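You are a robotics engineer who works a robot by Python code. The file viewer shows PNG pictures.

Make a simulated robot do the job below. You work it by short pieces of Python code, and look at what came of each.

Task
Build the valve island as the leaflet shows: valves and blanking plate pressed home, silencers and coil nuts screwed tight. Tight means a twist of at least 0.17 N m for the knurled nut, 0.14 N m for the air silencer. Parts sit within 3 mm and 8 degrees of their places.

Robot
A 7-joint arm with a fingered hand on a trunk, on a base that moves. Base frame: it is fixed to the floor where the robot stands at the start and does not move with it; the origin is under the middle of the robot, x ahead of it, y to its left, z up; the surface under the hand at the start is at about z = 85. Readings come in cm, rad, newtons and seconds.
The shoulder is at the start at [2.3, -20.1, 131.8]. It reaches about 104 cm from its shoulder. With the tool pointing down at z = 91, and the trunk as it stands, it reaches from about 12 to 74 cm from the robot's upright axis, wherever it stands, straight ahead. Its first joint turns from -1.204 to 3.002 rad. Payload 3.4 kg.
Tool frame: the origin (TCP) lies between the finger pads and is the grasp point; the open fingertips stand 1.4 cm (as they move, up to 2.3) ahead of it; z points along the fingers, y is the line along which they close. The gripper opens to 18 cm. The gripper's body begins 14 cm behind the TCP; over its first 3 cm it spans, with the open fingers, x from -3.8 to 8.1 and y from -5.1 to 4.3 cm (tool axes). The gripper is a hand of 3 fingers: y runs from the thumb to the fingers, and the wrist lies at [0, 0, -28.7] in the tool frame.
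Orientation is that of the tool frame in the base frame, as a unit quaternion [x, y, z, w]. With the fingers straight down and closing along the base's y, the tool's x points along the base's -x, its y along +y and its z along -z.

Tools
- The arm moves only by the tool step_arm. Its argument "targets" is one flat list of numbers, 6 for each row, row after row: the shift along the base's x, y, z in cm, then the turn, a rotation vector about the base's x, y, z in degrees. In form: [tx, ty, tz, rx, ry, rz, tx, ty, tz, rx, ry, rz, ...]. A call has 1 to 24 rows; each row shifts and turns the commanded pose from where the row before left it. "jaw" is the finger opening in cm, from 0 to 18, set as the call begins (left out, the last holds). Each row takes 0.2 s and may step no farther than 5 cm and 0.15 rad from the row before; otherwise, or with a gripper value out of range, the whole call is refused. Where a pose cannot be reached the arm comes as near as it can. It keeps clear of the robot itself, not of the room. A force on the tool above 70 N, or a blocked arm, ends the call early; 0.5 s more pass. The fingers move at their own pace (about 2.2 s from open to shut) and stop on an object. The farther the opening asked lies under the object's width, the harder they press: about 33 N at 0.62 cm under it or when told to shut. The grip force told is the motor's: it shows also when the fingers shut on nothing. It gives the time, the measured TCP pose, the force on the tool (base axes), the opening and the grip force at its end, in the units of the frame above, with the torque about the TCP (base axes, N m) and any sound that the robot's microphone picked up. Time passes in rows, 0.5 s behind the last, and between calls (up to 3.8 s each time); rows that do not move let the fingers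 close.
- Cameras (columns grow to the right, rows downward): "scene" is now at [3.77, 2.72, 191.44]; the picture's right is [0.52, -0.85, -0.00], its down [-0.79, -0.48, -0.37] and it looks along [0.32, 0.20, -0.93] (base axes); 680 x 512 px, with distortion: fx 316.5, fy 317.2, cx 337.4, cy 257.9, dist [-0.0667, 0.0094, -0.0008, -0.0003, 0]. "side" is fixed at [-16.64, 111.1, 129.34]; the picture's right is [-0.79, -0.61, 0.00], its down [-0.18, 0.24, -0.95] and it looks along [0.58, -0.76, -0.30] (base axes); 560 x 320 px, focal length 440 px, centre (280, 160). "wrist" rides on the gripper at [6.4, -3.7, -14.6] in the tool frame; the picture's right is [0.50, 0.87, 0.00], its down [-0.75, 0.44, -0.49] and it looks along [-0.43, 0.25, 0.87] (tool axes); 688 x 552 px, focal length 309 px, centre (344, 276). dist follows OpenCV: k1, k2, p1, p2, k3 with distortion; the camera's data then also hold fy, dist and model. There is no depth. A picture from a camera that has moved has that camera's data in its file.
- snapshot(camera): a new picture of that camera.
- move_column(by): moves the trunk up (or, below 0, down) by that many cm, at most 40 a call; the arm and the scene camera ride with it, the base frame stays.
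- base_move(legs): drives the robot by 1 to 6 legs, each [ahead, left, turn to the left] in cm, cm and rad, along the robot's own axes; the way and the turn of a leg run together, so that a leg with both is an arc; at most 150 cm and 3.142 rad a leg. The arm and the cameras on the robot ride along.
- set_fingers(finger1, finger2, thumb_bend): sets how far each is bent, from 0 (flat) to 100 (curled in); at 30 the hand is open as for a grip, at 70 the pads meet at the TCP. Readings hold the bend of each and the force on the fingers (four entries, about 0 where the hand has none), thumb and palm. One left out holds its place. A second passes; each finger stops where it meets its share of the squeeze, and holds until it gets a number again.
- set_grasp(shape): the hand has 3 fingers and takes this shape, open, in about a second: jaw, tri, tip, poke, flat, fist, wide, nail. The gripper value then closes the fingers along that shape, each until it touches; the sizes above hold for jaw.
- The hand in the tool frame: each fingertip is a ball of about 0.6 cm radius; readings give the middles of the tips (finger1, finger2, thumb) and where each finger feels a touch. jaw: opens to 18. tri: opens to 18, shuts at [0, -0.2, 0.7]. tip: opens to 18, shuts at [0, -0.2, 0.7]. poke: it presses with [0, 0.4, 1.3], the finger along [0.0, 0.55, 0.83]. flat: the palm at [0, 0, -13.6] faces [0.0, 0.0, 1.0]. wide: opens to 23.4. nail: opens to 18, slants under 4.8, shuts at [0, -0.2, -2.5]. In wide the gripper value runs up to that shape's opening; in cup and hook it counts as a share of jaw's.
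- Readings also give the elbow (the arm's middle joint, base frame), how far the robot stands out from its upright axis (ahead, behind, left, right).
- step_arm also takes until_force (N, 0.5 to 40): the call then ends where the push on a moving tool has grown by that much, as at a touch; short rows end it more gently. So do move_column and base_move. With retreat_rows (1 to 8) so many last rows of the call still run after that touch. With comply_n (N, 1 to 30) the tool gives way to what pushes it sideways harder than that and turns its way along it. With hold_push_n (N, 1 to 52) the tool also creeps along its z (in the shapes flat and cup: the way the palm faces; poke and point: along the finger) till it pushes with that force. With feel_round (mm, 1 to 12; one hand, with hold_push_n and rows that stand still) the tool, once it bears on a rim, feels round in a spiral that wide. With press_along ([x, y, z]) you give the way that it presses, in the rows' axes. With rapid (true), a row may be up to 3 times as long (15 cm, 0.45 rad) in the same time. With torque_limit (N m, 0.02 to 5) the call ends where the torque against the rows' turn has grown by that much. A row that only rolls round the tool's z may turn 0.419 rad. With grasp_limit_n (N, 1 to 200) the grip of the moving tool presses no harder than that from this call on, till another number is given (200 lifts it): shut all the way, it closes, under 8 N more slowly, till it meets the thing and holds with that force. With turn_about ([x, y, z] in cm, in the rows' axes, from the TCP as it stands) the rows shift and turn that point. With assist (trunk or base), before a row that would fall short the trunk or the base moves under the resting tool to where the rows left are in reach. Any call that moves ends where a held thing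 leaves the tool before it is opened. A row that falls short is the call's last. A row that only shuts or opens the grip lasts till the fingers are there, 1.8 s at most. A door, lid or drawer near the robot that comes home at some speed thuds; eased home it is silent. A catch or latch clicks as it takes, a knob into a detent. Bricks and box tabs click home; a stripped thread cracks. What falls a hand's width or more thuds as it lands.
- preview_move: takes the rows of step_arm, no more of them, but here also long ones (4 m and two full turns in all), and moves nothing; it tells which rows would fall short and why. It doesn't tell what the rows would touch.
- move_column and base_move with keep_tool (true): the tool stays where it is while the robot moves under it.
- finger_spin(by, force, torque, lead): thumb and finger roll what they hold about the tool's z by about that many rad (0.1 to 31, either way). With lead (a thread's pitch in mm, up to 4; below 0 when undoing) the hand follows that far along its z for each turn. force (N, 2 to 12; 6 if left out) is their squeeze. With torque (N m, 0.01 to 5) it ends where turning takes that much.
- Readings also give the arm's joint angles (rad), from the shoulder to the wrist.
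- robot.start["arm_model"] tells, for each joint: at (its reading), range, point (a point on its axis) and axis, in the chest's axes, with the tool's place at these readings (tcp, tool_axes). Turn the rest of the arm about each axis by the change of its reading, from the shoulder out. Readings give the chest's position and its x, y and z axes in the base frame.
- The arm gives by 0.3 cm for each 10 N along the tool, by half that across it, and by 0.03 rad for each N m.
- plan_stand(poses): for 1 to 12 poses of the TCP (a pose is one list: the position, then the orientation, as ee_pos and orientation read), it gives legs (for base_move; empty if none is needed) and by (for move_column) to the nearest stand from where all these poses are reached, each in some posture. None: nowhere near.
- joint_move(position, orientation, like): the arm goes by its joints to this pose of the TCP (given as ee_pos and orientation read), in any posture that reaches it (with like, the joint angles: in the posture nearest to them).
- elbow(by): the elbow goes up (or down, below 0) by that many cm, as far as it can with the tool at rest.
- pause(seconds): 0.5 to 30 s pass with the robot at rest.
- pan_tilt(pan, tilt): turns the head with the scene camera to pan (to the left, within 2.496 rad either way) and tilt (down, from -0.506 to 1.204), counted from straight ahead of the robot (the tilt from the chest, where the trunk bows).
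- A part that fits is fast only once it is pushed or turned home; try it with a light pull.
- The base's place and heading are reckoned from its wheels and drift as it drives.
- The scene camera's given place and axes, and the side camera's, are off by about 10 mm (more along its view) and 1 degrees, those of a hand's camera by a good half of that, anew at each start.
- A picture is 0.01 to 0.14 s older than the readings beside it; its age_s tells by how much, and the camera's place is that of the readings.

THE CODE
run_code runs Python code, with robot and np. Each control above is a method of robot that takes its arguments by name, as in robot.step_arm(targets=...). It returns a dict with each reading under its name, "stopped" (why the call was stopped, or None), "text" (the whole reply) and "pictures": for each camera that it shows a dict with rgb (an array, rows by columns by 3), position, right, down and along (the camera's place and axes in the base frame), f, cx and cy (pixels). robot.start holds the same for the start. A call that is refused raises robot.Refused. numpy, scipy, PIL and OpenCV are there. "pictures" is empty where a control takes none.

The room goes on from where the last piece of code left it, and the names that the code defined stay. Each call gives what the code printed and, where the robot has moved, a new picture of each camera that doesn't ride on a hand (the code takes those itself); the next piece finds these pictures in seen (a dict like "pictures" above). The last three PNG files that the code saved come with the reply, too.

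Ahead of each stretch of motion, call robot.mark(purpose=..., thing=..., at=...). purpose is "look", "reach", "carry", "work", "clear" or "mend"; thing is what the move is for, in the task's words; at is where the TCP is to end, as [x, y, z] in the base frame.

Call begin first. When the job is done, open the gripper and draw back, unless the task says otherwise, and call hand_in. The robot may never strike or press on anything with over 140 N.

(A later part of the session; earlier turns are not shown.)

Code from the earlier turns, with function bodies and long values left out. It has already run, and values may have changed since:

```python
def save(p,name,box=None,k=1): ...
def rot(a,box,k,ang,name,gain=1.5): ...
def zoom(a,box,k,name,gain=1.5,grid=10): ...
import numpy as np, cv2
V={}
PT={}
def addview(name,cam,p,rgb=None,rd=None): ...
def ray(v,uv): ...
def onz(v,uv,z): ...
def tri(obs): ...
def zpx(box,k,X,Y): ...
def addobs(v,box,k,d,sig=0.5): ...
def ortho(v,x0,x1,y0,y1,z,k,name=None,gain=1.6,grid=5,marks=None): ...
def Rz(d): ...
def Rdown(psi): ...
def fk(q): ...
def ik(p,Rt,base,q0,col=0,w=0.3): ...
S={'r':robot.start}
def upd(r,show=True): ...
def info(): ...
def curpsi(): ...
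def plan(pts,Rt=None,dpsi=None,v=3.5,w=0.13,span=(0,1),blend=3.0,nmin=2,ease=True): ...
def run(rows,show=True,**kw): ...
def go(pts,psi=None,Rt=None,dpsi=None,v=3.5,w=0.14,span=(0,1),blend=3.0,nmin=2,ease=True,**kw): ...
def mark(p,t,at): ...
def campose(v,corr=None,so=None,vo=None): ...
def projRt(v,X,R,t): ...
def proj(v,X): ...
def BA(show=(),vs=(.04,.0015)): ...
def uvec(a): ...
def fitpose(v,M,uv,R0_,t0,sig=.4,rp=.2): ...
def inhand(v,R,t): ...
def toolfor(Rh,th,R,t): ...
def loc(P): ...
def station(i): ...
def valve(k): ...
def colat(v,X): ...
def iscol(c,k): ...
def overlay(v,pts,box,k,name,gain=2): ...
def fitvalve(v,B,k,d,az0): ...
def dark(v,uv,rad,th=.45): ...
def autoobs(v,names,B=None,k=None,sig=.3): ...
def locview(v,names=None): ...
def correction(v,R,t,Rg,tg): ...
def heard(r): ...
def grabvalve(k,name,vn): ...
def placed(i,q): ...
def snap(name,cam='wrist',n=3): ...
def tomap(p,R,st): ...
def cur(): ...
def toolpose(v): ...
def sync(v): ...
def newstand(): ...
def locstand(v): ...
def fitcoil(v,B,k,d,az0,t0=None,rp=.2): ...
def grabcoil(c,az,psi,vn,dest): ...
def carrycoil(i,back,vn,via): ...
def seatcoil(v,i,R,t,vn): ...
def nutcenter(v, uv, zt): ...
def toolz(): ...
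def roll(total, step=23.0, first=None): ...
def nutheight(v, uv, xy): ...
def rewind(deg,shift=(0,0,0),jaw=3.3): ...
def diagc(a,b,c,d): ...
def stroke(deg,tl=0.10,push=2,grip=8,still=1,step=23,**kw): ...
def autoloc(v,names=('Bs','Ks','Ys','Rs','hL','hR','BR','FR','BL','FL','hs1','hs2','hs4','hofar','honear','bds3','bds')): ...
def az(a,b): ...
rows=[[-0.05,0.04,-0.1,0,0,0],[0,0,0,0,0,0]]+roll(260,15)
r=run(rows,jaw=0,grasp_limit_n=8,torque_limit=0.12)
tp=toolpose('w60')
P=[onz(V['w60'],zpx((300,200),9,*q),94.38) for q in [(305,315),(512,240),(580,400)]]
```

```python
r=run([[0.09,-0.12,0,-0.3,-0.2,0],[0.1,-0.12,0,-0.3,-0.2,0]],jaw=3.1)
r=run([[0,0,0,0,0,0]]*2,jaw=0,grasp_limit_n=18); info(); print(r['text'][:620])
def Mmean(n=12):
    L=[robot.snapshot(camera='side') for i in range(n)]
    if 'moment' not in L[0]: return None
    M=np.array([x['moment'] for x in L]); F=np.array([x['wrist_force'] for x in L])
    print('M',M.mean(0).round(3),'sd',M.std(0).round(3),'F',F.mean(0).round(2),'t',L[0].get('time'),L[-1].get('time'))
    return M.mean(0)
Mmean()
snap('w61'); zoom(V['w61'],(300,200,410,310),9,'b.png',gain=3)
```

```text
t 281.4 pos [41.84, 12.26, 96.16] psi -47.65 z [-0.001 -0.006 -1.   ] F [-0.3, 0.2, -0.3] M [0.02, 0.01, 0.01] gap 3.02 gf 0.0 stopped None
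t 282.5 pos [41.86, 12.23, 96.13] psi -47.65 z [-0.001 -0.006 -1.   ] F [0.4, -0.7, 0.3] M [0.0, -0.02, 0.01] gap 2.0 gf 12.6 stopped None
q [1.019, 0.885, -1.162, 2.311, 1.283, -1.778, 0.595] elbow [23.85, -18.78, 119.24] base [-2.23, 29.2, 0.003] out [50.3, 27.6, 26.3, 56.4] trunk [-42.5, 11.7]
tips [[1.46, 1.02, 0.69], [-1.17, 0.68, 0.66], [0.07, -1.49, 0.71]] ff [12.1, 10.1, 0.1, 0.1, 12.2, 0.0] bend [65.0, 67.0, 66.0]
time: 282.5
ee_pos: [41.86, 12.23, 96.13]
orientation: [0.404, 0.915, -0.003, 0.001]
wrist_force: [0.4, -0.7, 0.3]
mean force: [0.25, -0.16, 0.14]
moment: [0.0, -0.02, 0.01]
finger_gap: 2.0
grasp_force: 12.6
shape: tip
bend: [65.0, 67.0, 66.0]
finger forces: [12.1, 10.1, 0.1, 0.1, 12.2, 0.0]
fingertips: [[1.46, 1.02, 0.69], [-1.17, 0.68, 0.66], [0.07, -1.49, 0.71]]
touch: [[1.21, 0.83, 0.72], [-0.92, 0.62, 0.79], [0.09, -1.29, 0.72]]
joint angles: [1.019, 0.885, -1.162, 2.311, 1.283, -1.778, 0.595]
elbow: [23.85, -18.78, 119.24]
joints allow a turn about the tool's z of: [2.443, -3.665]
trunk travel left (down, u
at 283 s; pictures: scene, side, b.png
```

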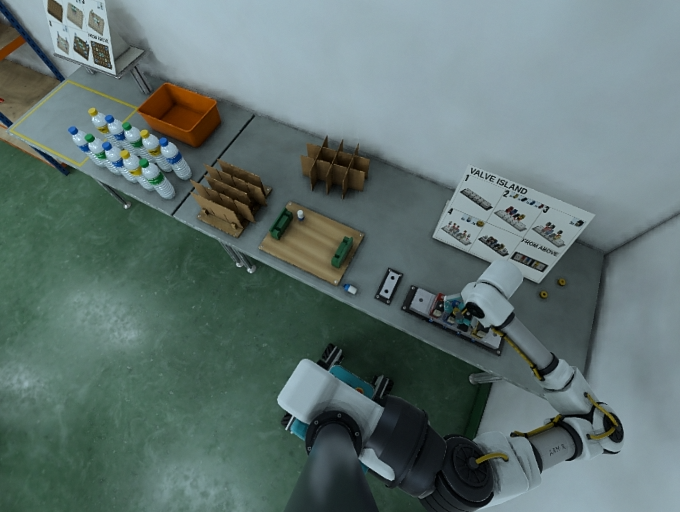

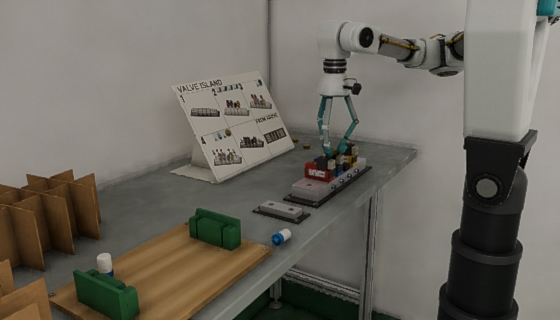

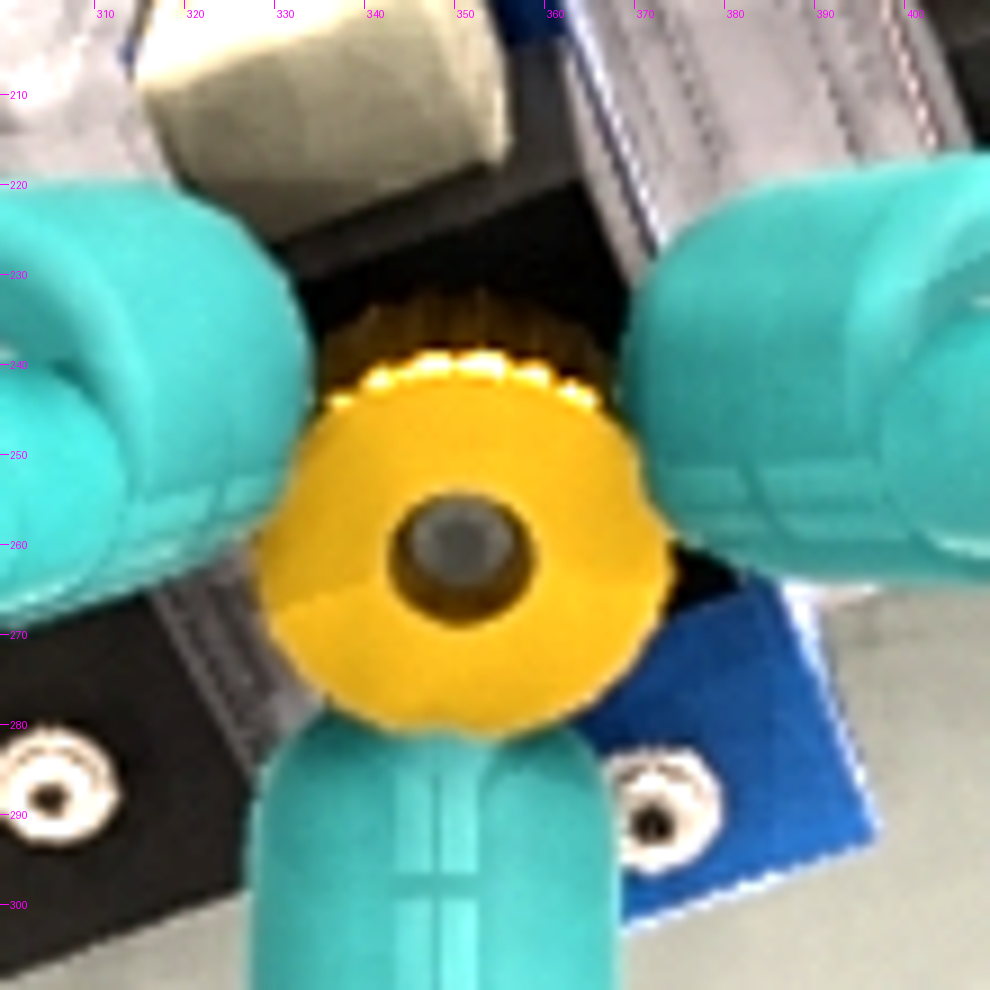

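```python
def short(r):
    print('  M',r['moment'],'ff',r.get('finger_forces'),'tips',r.get('fingertips'),'touch',r.get('touch'),'sound',[l for l in r['text'].split('\n') if 'sound' in l or 'heard' in l])
print([k for k in r.keys()])
r=run([[0,0,0,0,0,-4.0]]*10,torque_limit=0.22); print(r['text'][:560]); heard(r)
snap('w62'); zoom(V['w62'],(300,200,410,310),9,'b.png',gain=3)
```

```text
['stopped', 'text', 'time', 'ee_pos', 'orientation', 'wrist_force', 'mean force', 'moment', 'finger_gap', 'grasp_force', 'shape', 'bend', 'finger forces', 'fingertips', 'touch', 'joint angles', 'elbow', "joints allow a turn about the tool's z of", 'trunk travel left (down, up)', 'robot x, y, heading', 'stands out', 'chest position', 'chest axes', 'head pan, tilt', 'pictures']
t 285.0 pos [41.51, 12.32, 96.06] psi -79.77 z [-0.011 -0.001 -1.   ] F [-0.4, -1.0, 0.4] M [-0.04, -0.05, 0.25] gap 2.07 gf 17.8 stopped stopped in row 9: the torque grew by the amount asked; the commanded pose is now the measured one
time: 285.0
ee_pos: [41.51, 12.32, 96.06]
orientation: [0.641, 0.767, -0.004, -0.004]
wrist_force: [-0.4, -1.0, 0.4]
moment: [-0.04, -0.05, 0.25]
finger_gap: 2.07
grasp_force: 17.8
shape: tip
bend: [65.0, 67.0, 65.0]
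finger forces: [18.1, 20.4, 0.1, 0.0, 20.4, 0.0]
fingertips: [[1.56, 0.8, 0.74], [-1.0, 1.02, 0.69], [-0.04, -1.55, 0.62]]
touch: [[1.23, 0.65, 0.71], [-0.77, 0.84, 0.73], [0.14, -1.27, 0.68]]
joint angles: [0.979, 0.867, -1.114, 2.307, 1.279, -1.81, 1.147]
elbow: [23.68, -18.25, 117.96]
joints allow a turn about the tool's z of: [1.92, -4.1
at 285 s; pictures: scene, side, b.png
```

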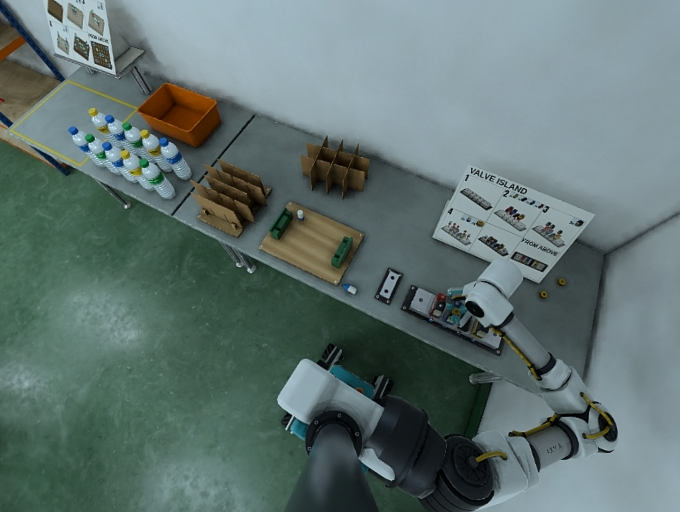

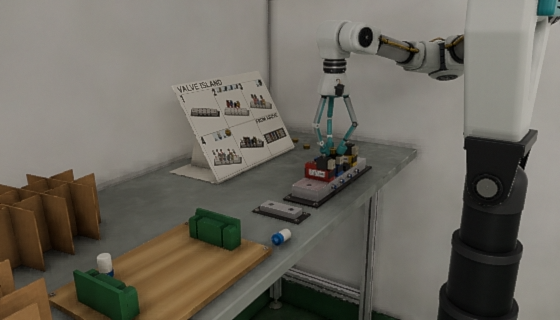

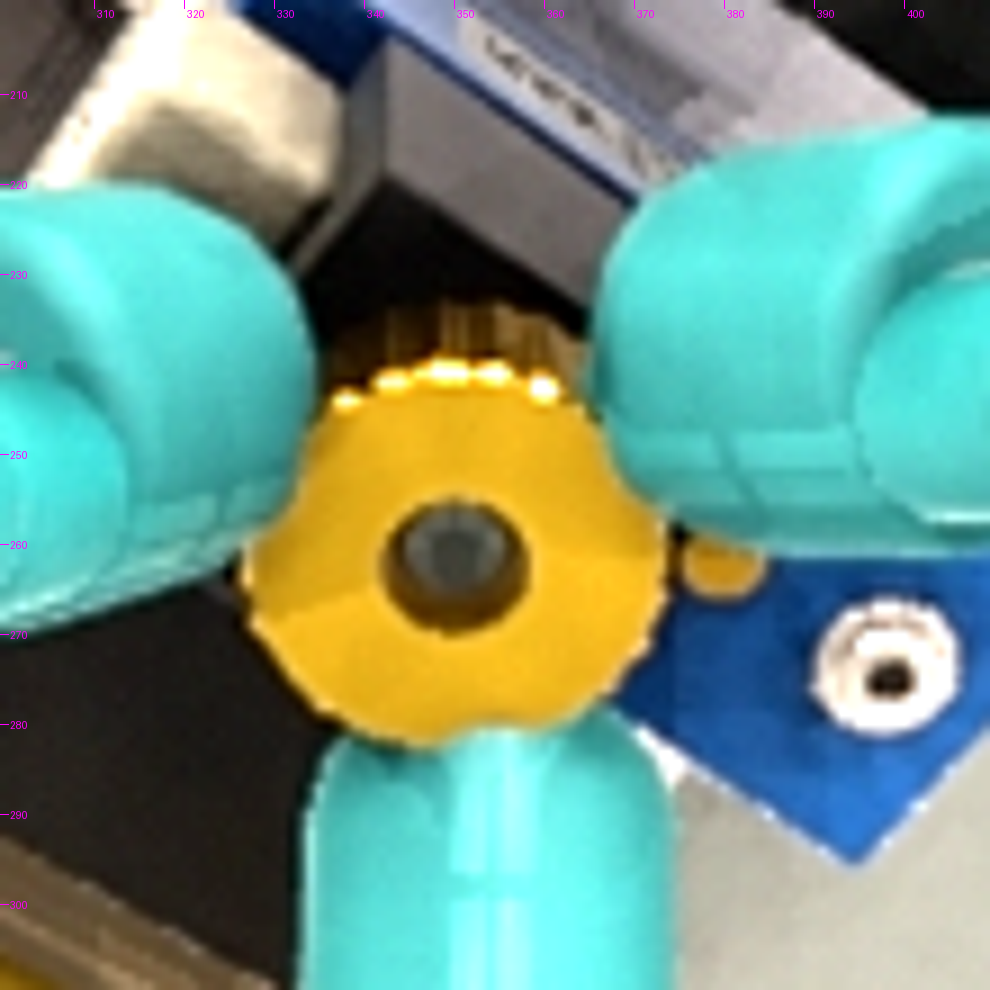

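```python
def crop(v,X,hw,k,gain=1.6):
    u=proj(V[v],np.array(X,float)); x,y=int(u[0]),int(u[1])
    box=(x-hw,y-hw,x+hw,y+hw)
    return box
ims=[]
cands=[]
for n,v in V.items():
    if v.get('cam')!='wrist': continue
    X=np.array([33.5,46,86.1]); u=proj(v,X)
    Rv,tv=campose(v) if True else None
    d=np.linalg.norm(X-tv)
    if 10<u[0]<678 and 10<u[1]<542: cands.append((n,np.round(u).tolist(),round(d,1),np.round(tv,1).tolist()))
for c in cands: print(c)
print()
for n,v in V.items():
    if v.get('cam')!='wrist': continue
    X=np.array([47.83,76.68,89]); u=proj(v,X)
    Rv,tv=campose(v)
    d=np.linalg.norm(X-tv)
    if 10<u[0]<678 and 10<u[1]<542: print(n,np.round(u).tolist(),round(d,1),np.round(tv,1).tolist())
```

```text
('w11', [516.0, 148.0], np.float64(25.8), [42.3, 37.9, 108.9])
('w12', [596.0, 164.0], np.float64(19.7), [42.5, 37.7, 101.6])
('w13', [549.0, 151.0], np.float64(23.0), [42.6, 37.8, 105.6])
('w28', [386.0, 419.0], np.float64(35.1), [30.9, 17.6, 106.5])
('w29', [391.0, 464.0], np.float64(32.4), [31.0, 17.9, 101.9])
('w30', [391.0, 464.0], np.float64(32.4), [31.0, 17.9, 101.9])
('w47', [61.0, 320.0], np.float64(46.9), [49.4, 11.1, 113.1])
('w48', [38.0, 338.0], np.float64(45.1), [48.9, 11.3, 110.5])
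('w50', [58.0, 357.0], np.float64(45.5), [48.8, 10.7, 110.4])
('w52', [106.0, 392.0], np.float64(46.2), [48.5, 9.5, 110.2])
('w54', [243.0, 452.0], np.float64(48.3), [46.0, 6.0, 110.0])
('w55', [76.0, 371.0], np.float64(45.7), [49.0, 10.4, 110.2])
('w56', [280.0, 469.0], np.float64(47.5), [45.1, 6.0, 108.9])
('w57', [280.0, 470.0], np.float64(47.4), [45.2, 6.0, 108.7])
('w58', [246.0, 463.0], np.float64(47.2), [46.2, 6.6, 108.7])
('w59', [249.0, 450.0], np.float64(48.1), [46.2, 6.4, 110.2])

w2 [463.0, 448.0] 38.2 [59.9, 45.9, 108.2]
w6 [456.0, 531.0] 42.8 [59.0, 38.3, 104.1]
w11 [478.0, 473.0] 44.0 [42.3, 37.9, 108.9]
w13 [492.0, 503.0] 42.6 [42.6, 37.8, 105.6]
w54 [57.0, 536.0] 73.8 [46.0, 6.0, 110.0]
w59 [64.0, 536.0] 73.4 [46.2, 6.4, 110.2]
at 285 s; pictures: none, as the robot has not moved
```

```python
zoom(V['w12'],(545,105,665,225),8,'a.png',gain=1.6)
zoom(V['w11'],(470,95,570,195),9,'b.png',gain=1.6)
zoom(V['w2'],(425,405,505,495),10,'c.png',gain=1.6)
```

```text
at 285 s; pictures: a.png, b.png, c.png
```

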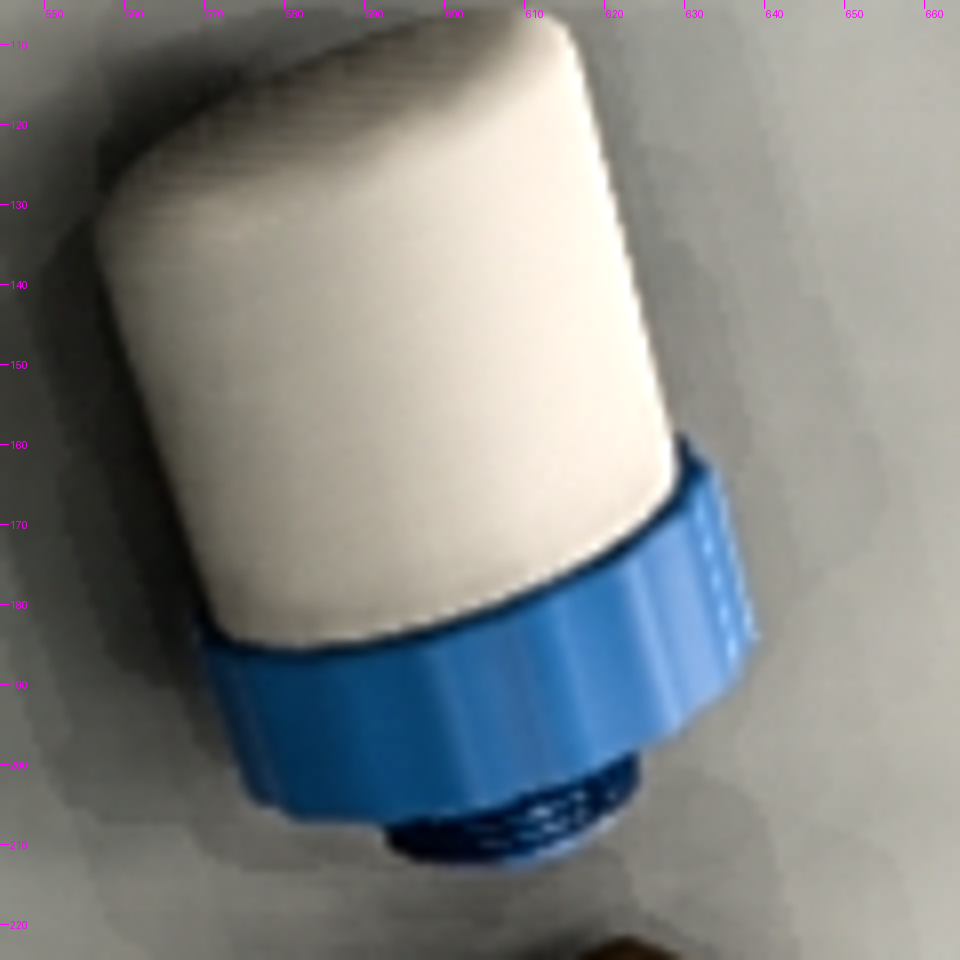

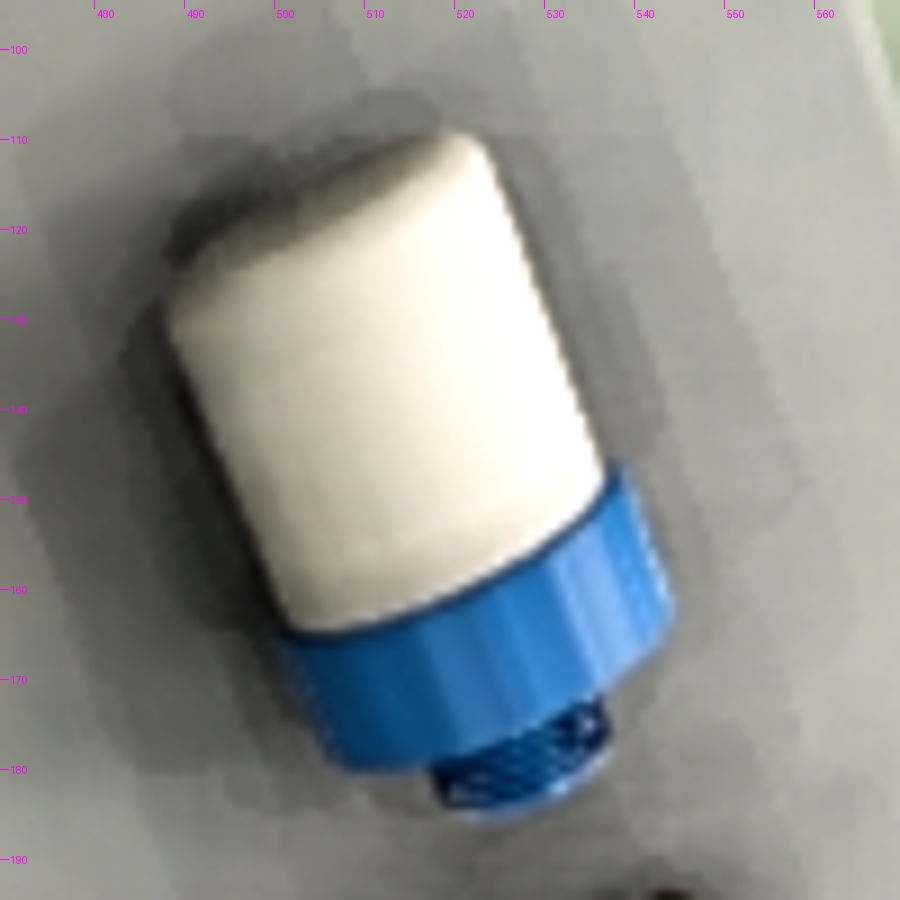

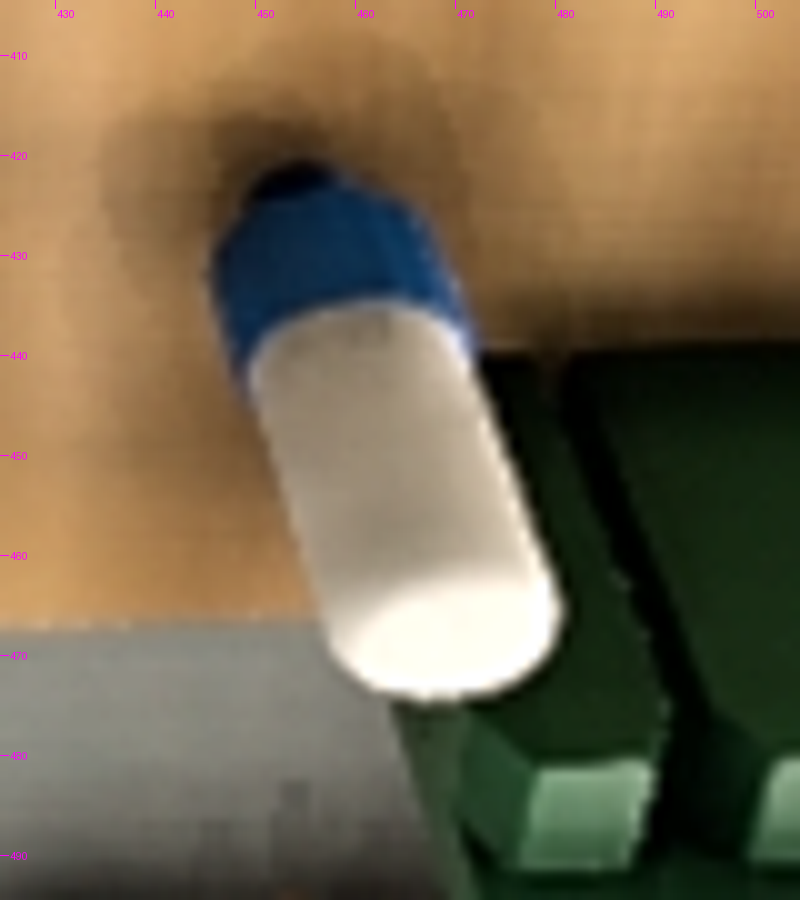

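```python
from scipy.optimize import least_squares
def raydir(v,uv):
    t,d=ray(V[v],uv); return np.array(t),np.array(d)/np.linalg.norm(d)
def basis(d):
    a=np.cross(d,[0.3,0.2,1.0] if abs(d[2])<0.8 else [1.0,0,0]); a/=np.linalg.norm(a); return a,np.cross(d,a)
TH=np.linspace(0,2*np.pi,361)
def circ(P0,d,s,r):
    a,b=basis(d); return P0+s*d+r*(np.outer(np.cos(TH),a)+np.outer(np.sin(TH),b))
def silres(P0,d,G,obs):
    Lt,Lc,L,rt,rc,rw=G; out=[]
    for v,lab,uv in obs:
        if lab in('w','c','t'):
            t,e=raydir(v,uv); n=np.cross(e,d); n/=np.linalg.norm(n)
            dist=np.linalg.norm(P0-t)
            out.append((abs((P0-t)@n)-{'w':rw,'c':rc,'t':rt}[lab])*309/dist)
        else:
            s,r={'wb':(Lc,rw),'cb':(0,rc),'tb':(-Lt,rt-0.05),'top':(L-0.08,rw-0.08)}[lab]
            U=proj(V[v],circ(P0,d,s,r)); D=U-uv; i=np.argmin((D**2).sum(1))
            tn=U[(i+1)%360]-U[i-1 if i>0 else 359]; tn/=np.linalg.norm(tn)+1e-9
            out.append(D[i,0]*tn[1]-D[i,1]*tn[0])
    return np.array(out)
def O(v,box,k,d): return [(v,lab,np.array(zpx(box,k,*q))) for lab,L in d.items() for q in L]
obsB=O('w12',(545,105),8,{'w':[(105,290),(150,430),(200,580),(590,100),(630,270),(672,430)],'c':[(215,700),(238,775),(725,490),(750,600)],'t':[(637,765)],
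  'wb':[(240,643),(300,650),(420,634),(540,593),(640,531)],'cb':[(300,822),(400,820),(520,793),(660,742),(720,695)],'tb':[(420,858),(490,866),(560,850),(610,820)],'top':[(160,140),(300,66),(420,22),(490,8)]})
obsB+=O('w11',(470,95),9,{'w':[(180,360),(230,490),(275,600),(505,200),(550,320),(595,440)],'c':[(295,680),(320,745),(640,500),(668,580)],'t':[(607,715),(432,785)],
  'wb':[(320,634),(400,618),(500,572),(580,515)],'cb':[(370,773),(430,765),(520,733),(640,660)],'tb':[(470,822),(520,818),(580,783)],'top':[(210,250),(300,193),(400,145)]})
obsB+=O('w48',(0,310),12,{'w':[(450,203),(560,180),(500,462),(680,418)],'wb':[(272,345),(290,275),(300,425)],'cb':[(120,370),(150,290),(160,470)],'top':[(817,290),(780,375),(780,185)]})
obsB+=O('w54',(215,425),14,{'w':[(330,280),(380,215),(500,485),(570,385)],'wb':[(263,430),(300,515),(380,550)],'cb':[(192,510),(230,595),(310,635)],'top':[(500,152),(590,220),(604,290)]})
def fB(x):
    d=np.array([np.cos(x[3])*np.cos(x[4]),np.sin(x[3])*np.cos(x[4]),np.sin(x[4])])
    return silres(x[:3],d,x[5:11],obsB)
x0=np.array([33.5,47.5,86.15,np.radians(-90),0,0.8,1.0,4.1,0.65,1.25,1.15])
s=least_squares(fB,x0,loss='soft_l1',f_scale=0.5)
print(np.round(s.x,2),np.degrees(s.x[3:5])); print(np.round(s.fun,1))
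xB=s.x.copy(); GS=xB[5:11]
```

```text
[33.41 47.63 86.16 -1.51 -0.04  0.85  1.16  3.97  0.59  1.24  1.11] [-86.624  -2.129]
[-0.4 -0.3 -0.2  0.1  0.   0.1 -0.5 -0.3  0.3  0.2  0.4 -0.7 -0.7 -0.3 -0.  -0.1 -0.4 -0.8 -1.1 -0.1 -0.5 -0.7 -0.6 -0.2 -0.3  0.6  0.3  0.2  0.2  0.3  0.6
  0.7 -0.2 -0.2 -0.1  0.2  0.4 -0.2 -0.3 -0.2  1.   0.8  0.9  0.7  0.5  0.7  0.8  0.7  0.5  1.9  2.1  1.2 -0.9 -1.1 -1.2  0.4  0.4 -0.1 -0.5 -0.5  0.4 -0.8
  0.2  0.6 -0.3 -0.1 -0.1  1.2  0.1  0.1  1.   0.6 -0.   0.3  0.6  0.5  0.9  1.  -0.2 -0.4 -0.1]
at 285 s; pictures: none, as the robot has not moved
```

```python
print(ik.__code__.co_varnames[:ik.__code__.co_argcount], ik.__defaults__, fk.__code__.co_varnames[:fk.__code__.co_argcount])
am=robot.start['arm_model']; print(am if len(str(am))<2500 else str(am)[:2500])
P0B=xB[:3].copy(); dB=np.array([np.cos(xB[3]),np.sin(xB[3]),0])
up=np.array([0,0,1.])
def Rgrip(a,n,beta):
    # a: axis toward the white end, n: side on which the thumb bears
    b=np.radians(beta); u=np.cos(b)*n+np.sin(b)*a; m=np.sin(b)*n-np.cos(b)*a
    z=-u; y=-m; return np.c_[np.cross(y,z),y,z]
Rpk=Rgrip(dB,up,50); Ppk=np.r_[(P0B+2.95*dB)[:2],87.22]
print(Rpk,Ppk)
q0=np.array(S['r']['joint angles'])
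print(ik(Ppk,Rpk,(-2.23,29.2,0),q0))
```

```text
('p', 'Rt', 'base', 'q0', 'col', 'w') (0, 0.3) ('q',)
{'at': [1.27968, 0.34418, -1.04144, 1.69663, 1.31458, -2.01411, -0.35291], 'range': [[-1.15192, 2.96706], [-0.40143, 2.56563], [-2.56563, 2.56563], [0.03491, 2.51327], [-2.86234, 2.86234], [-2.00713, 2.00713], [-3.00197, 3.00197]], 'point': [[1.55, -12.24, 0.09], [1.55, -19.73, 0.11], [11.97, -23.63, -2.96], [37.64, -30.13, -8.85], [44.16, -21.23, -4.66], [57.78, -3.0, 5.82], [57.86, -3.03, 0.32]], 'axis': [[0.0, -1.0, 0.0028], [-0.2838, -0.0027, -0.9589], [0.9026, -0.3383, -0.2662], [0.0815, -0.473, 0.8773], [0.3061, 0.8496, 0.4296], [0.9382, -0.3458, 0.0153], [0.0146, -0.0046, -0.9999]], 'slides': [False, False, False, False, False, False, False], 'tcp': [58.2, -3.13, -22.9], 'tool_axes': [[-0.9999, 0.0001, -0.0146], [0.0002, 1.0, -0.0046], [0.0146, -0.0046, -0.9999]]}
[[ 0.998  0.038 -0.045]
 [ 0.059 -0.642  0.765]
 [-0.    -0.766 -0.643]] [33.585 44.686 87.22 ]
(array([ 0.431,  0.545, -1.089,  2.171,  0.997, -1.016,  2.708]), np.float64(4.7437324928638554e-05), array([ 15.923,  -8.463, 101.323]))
at 285 s; pictures: none, as the robot has not moved
```

```python
zoom(V['w2'],(380,380,688,552),4,'a.png',gain=2.2,grid=20)
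zoom(V['w11'],(400,400,688,552),4,'b.png',gain=2.2,grid=20)
zoom(seen['side'],(40,190,280,320),5,'c.png',gain=2.0,grid=20)
```

```text
at 285 s; pictures: a.png, b.png, c.png
```

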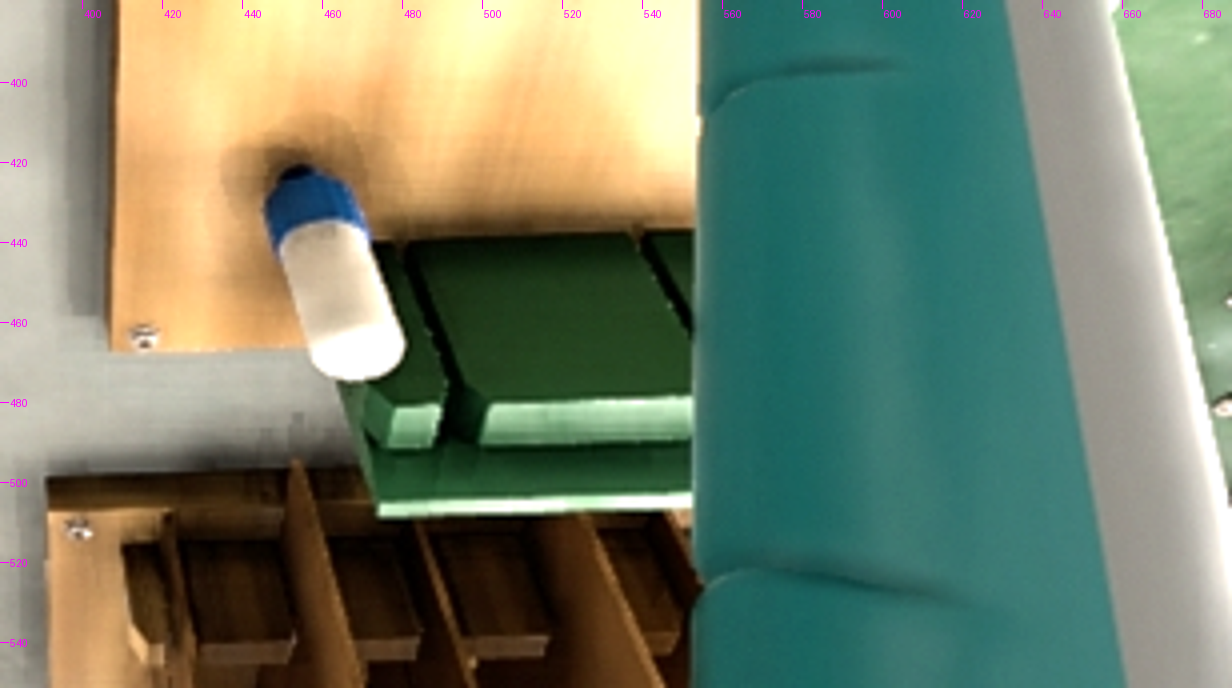

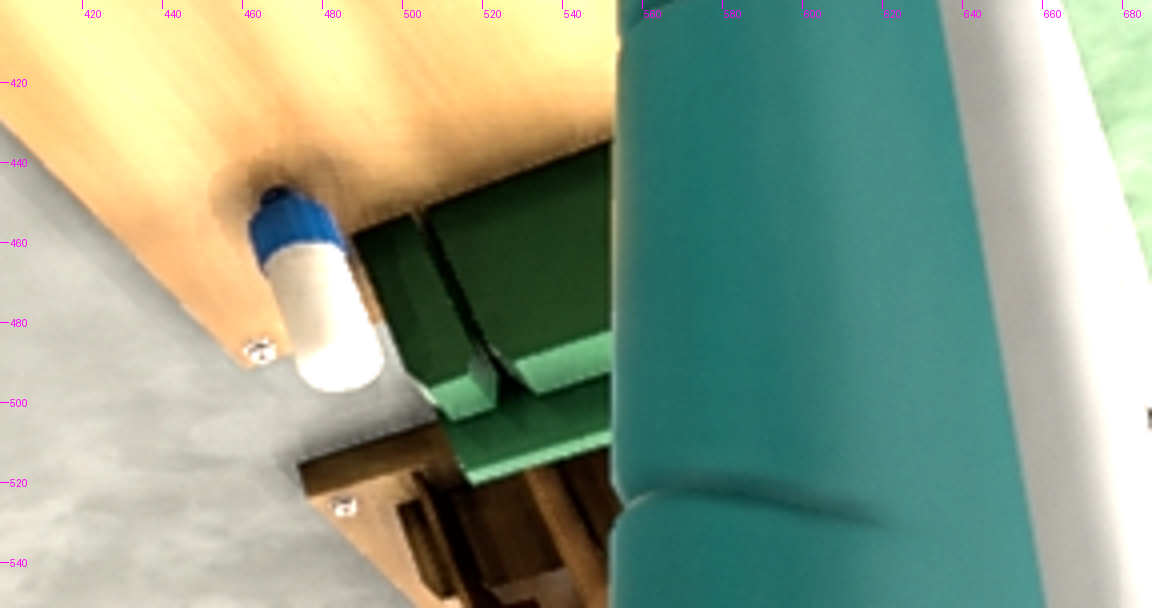

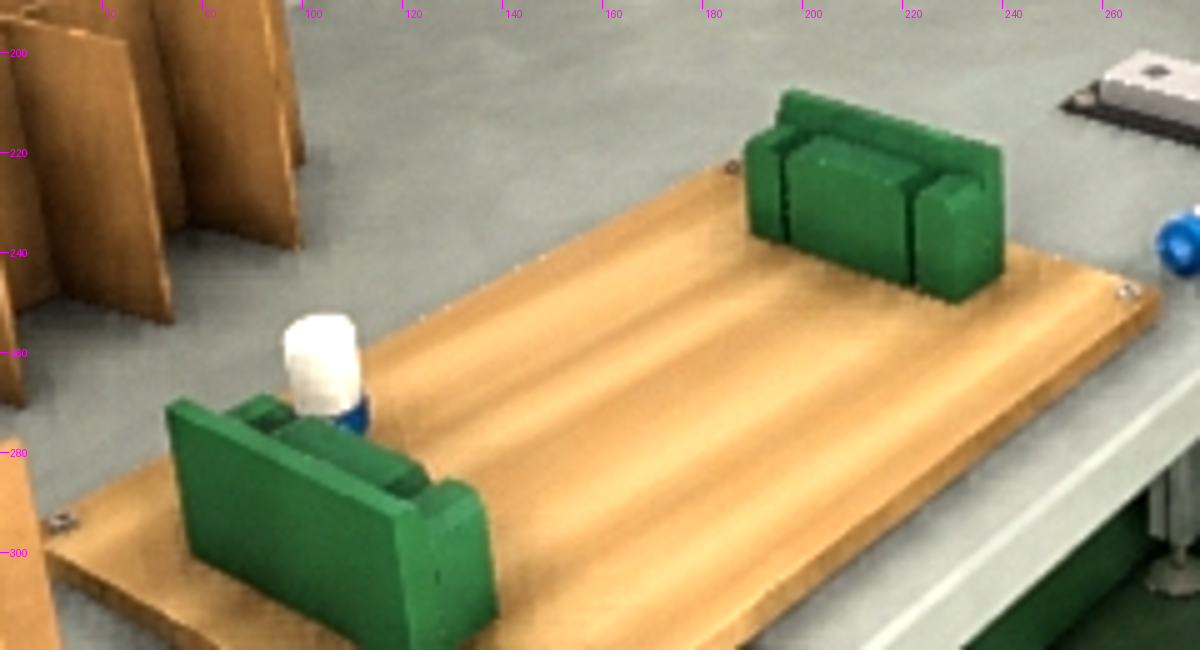

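```python
def tri2(pairs):
    A=np.zeros((3,3)); b=np.zeros(3)
    for v,uv in pairs:
        t,d=raydir(v,uv); M=np.eye(3)-np.outer(d,d); A+=M; b+=M@t
    X=np.linalg.solve(A,b); return X,[round(float(np.linalg.norm(np.cross(X-raydir(v,uv)[0],raydir(v,uv)[1]))),2) for v,uv in pairs]
a=lambda X,Y:('w2',zpx((380,380),4,X,Y)); b=lambda X,Y:('w11',zpx((400,400),4,X,Y))
print('backplate top',tri2([a(379,510),b(470,478)]))
print('post top',tri2([a(388,447),b(452,420)]))
print('post top front',tri2([a(398,407),b(432,392)]))
print('slot base',tri2([a(400,242),b(419,210)]))
print('post base',onz(V['w11'],zpx((400,400),4,352,234),86.05))
obsA=O('w2',(425,405),10,{'w':[(275,470),(320,620),(495,430),(545,560)],'c':[(213,300),(230,370),(440,250),(465,310)],'wb':[(270,335),(340,303),(410,303),(455,335)],'top':[(350,675),(430,700),(520,675),(560,620)],'tb':[(290,160),(320,162)]})
zoom(V['w11'],(445,430,520,510),10,'a.png',gain=1.6)
bases={'now':(-2.23,29.2,0),'y42':(-2,42,0),'y42h':(-2,42,0.25),'y36h':(0,34,0.45),'y45':(-2,45,0),'y50':(-4,50,0)}
def show(nm,p,R,base,q0):
    q,e,el=ik(np.array(p,float),R,base,q0); print('  ',nm,np.round(q,2),'err %.2f'%e,np.round(el,0)); return q
for bn,bs in bases.items():
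    print(bn)
    q=show('pickB',Ppk,Rpk,bs,q0)
    show('hL',[42,23.1,92.3],Rdown(0),bs,np.array([1.2,.9,-1.3,2.2,1.3,-1.6,0]))
    show('silA',[47.9,76.7,91],Rdown(90),bs,np.array([1.2,.3,-1.1,1.5,1.3,-1.9,-1]))
    show('hR',[44.2,-3.2,92.3],Rdown(0),bs,np.array([1.2,.9,-1.3,2.2,1.3,-1.6,0]))
```

```text
backplate top (array([46.316, 82.914, 91.443]), [0.0, 0.0])
post top (array([46.042, 81.591, 90.581]), [0.01, 0.01])
post top front (array([46.11 , 79.869, 90.524]), [0.05, 0.05])
slot base (array([44.363, 79.934, 85.933]), [0.0, 0.0])
post base [46.508 79.889 86.05 ]
now
   pickB [ 0.43  0.55 -1.09  2.17  1.   -1.02  2.71] err 0.00 [ 16.  -8. 101.]
   hL [ 1.15  0.65 -1.44  2.19  1.23 -1.65 -0.06] err 0.00 [ 30. -12. 119.]
   silA [ 1.3  -0.4  -1.64  1.13  1.27 -1.26 -1.58] err 10.97 [ 33.  27. 123.]
   hR [ 1.09  1.2  -1.33  2.14  1.32 -1.48 -0.64] err 0.00 [ 15. -26. 125.]
y42
   pickB [ 0.38  0.88 -0.97  2.27  1.29 -0.91  2.48] err 0.00 [ 12.  -6. 108.]
   hL [ 1.1   0.97 -1.38  2.27  1.25 -1.58 -0.3 ] err 0.00 [ 22.  -8. 122.]
   silA [ 1.32 -0.4  -1.63  1.05  1.35 -1.44 -1.67] err 2.07 [ 33.  40. 123.]
   hR [ 1.09  1.38 -1.33  1.98  1.4  -1.4  -0.96] err 0.00 [ 10. -15. 128.]
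y42h
   pickB [ 0.34  1.21 -1.09  2.38  1.16 -0.54  2.68] err 0.00 [ 21.  -9. 117.]
   hL [ 1.05  1.31 -1.38  2.42  1.25 -1.46 -0.21] err 0.00 [ 25.  -9. 126.]
   silA [ 1.17 -0.2  -1.35  1.13  1.1  -1.65 -1.64] err 0.00 [ 36.  42. 118.]
   hR [ 1.12  1.75 -1.5   2.11  1.45 -1.22 -0.94] err 0.00 [ 12. -15. 134.]
y36h
   pickB [-0.09  1.07 -0.77  2.44  0.71 -0.64  3.  ] err 0.00 [ 26. -12. 111.]
   hL [ 0.07  0.9  -0.28  2.51  1.03 -2.01 -0.17] err 0.99 [ 28.  -8. 108.]
   silA [ 1.21 -0.18 -1.33  0.99  1.11 -1.62 -1.58] err 0.00 [ 38.  41. 119.]
   hR [ 1.15  1.99 -1.65  2.36  1.35 -1.13 -0.71] err 0.00 [ 16. -21. 137.]
y45
   pickB [ 0.39  0.96 -0.96  2.27  1.38 -0.88  2.41] err 0.00 [ 11.  -5. 110.]
   hL [ 1.09  1.04 -1.37  2.27  1.26 -1.56 -0.36] err 0.00 [ 20.  -7. 122.]
   silA [ 1.33 -0.4  -1.63  1.02  1.36 -1.48 -1.7 ] err 0.07 [ 33.  43. 123.]
   hR [ 1.09  1.4  -1.33  1.93  1.42 -1.38 -1.04] err 0.00 [  9. -12. 128.]
y50
   pickB [ 0.43  1.05 -0.94  2.2   1.58 -0.87  2.24] err 0.00 [  9.  -2. 113.]
   hL [ 1.09  1.11 -1.34  2.2   1.29 -1.53 -0.51] err 0.00 [ 16.  -3. 123.]
   silA [ 1.16 -0.28 -1.39  1.15  1.09 -1.66 -1.77] err 0.00 [ 32.  44. 118.]
   hR [ 1.09  1.37 -1.31  1.76  1.45 -1.39 -1.19] err 0.00 [  8.  -7. 128.]
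at 285 s; pictures: a.png
```

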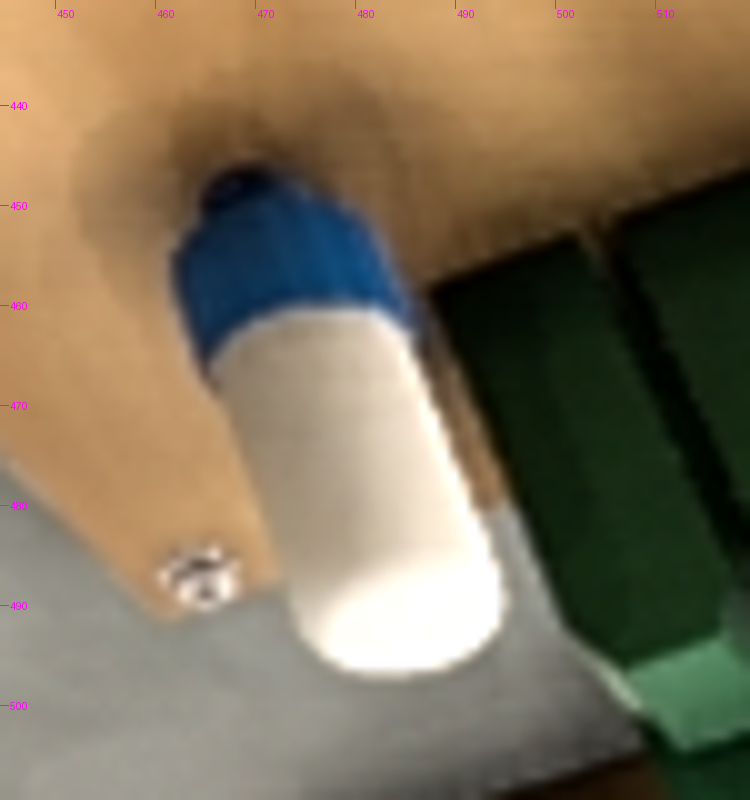

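```python
mark('clear','knurled nut',[41.0,13.5,101.5])
p,R=cur()
rows=np.r_[[[0,0,0,0,0,0]],plan([p+[0,0,3.0],p+[-0.5,1.5,5.6]],Rt=Rdown(-105),dpsi=-25,v=1.8,span=(0.3,1))]
print(np.round(rows,2))
r=run(rows,jaw=3.7); heard(r)
snap('w63'); save(V['w63'],'a.png',k=2)
mark('reach','air silencer',[33.6,44.7,87.3])
r=robot.base_move(legs=[[0,20,0]]); upd(r); info(); newstand()
```

```text
[[ 0.    0.    0.    0.    0.    0.  ]
 [ 0.    0.    0.43  0.    0.    0.  ]
 [ 0.    0.    0.96  0.    0.    0.  ]
 [-0.03  0.1   1.16  0.01 -0.12 -4.55]
 [-0.11  0.33  1.11 -0.01 -0.18 -6.99]
 [-0.18  0.54  1.02 -0.03 -0.18 -6.99]
 [-0.13  0.38  0.65 -0.03 -0.11 -4.57]
 [-0.05  0.16  0.27 -0.02 -0.05 -1.88]]
t 288.1 pos [41.07, 13.94, 101.68] psi -104.95 z [-0.001 -0.006 -1.   ] F [-0.4, -0.2, -0.6] M [0.05, -0.02, 0.01] gap 3.92 gf 0.1 stopped None
t 290.3 pos [40.94, 34.16, 101.73] psi -104.86 z [-0.001 -0.006 -1.   ] F [0.1, 0.5, 0.9] M [-0.02, 0.03, -0.01] gap 3.92 gf 0.0 stopped None
q [1.222, 0.876, -1.223, 2.349, 1.454, -1.787, 1.691] elbow [26.41, 1.77, 123.43] base [-2.54, 49.07, 0.013] out [48.9, 27.9, 25.9, 55.9] trunk [-42.7, 11.5]
tips [[2.23, 1.27, 0.72], [-2.21, 1.21, 0.73], [0.05, -2.51, 0.75]] ff [0.0, 0.0, 0.0, 0.0, 0.0, 0.1] bend [62.0, 62.0, 61.0]
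at 290 s; pictures: scene, side, a.png
```

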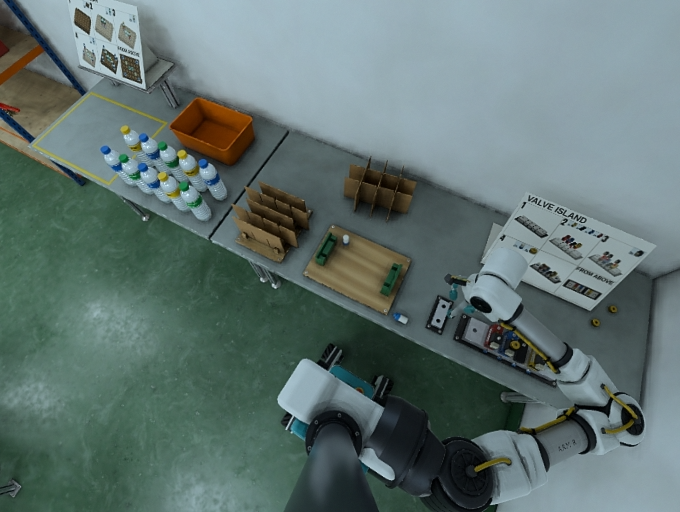

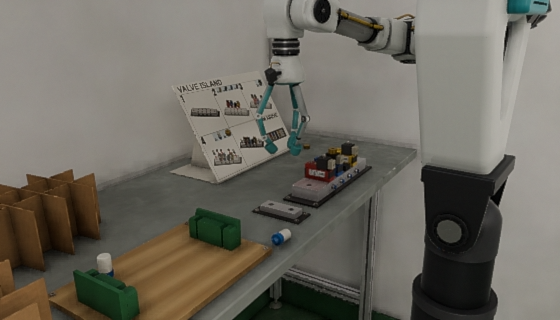

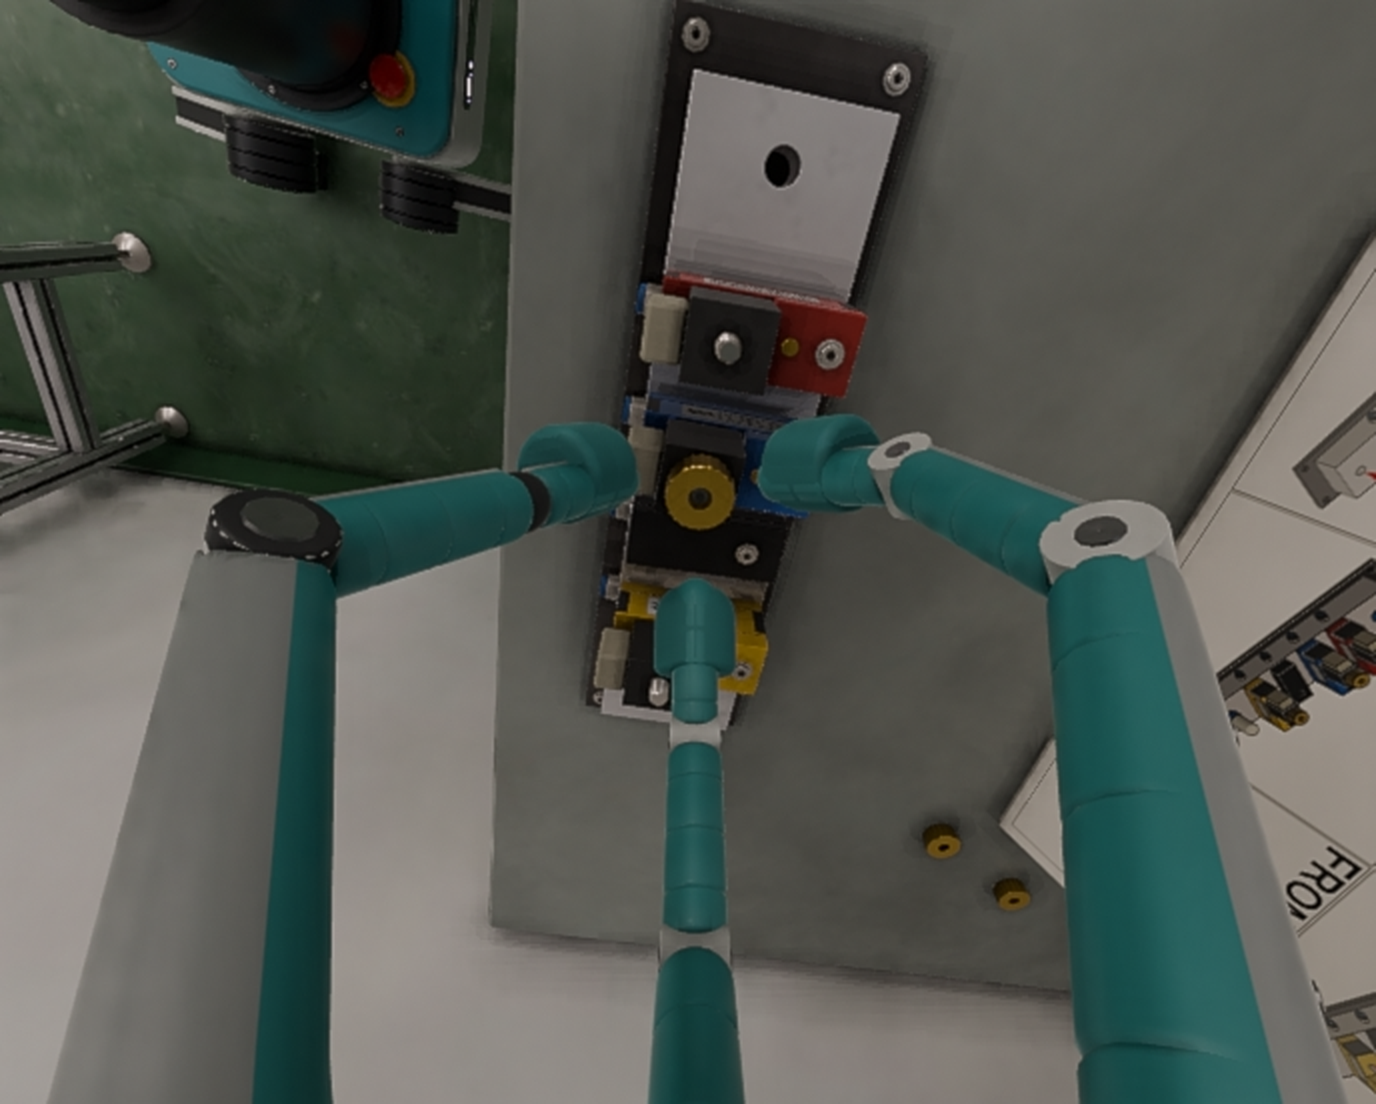

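```python
snap('w64'); save(V['w64'],'a.png',k=2)
for n in ['Bs','Ks','Ys','Rs','hL','hR','BR','FR','BL','FL','hs1','hs2','hs4','hofar','honear','bds3']:
    print(n,np.round(2*(proj(V['w64'],np.array(PT[n]))+.5),0))
```

```text
Bs [668. 807.]
Ks [646. 825.]
Ys [642. 911.]
Rs [683. 744.]
hL [652. 599.]
hR [599. 893.]
BR [648. 894.]
FR [549. 883.]
BL [740. 526.]
FL [593. 502.]
hs1 [813. 428.]
hs2 [836. 348.]
hs4 [604. 304.]
hofar [772. 386.]
honear [654. 364.]
bds3 [ 592. -210.]
at 290 s; pictures: a.png
```

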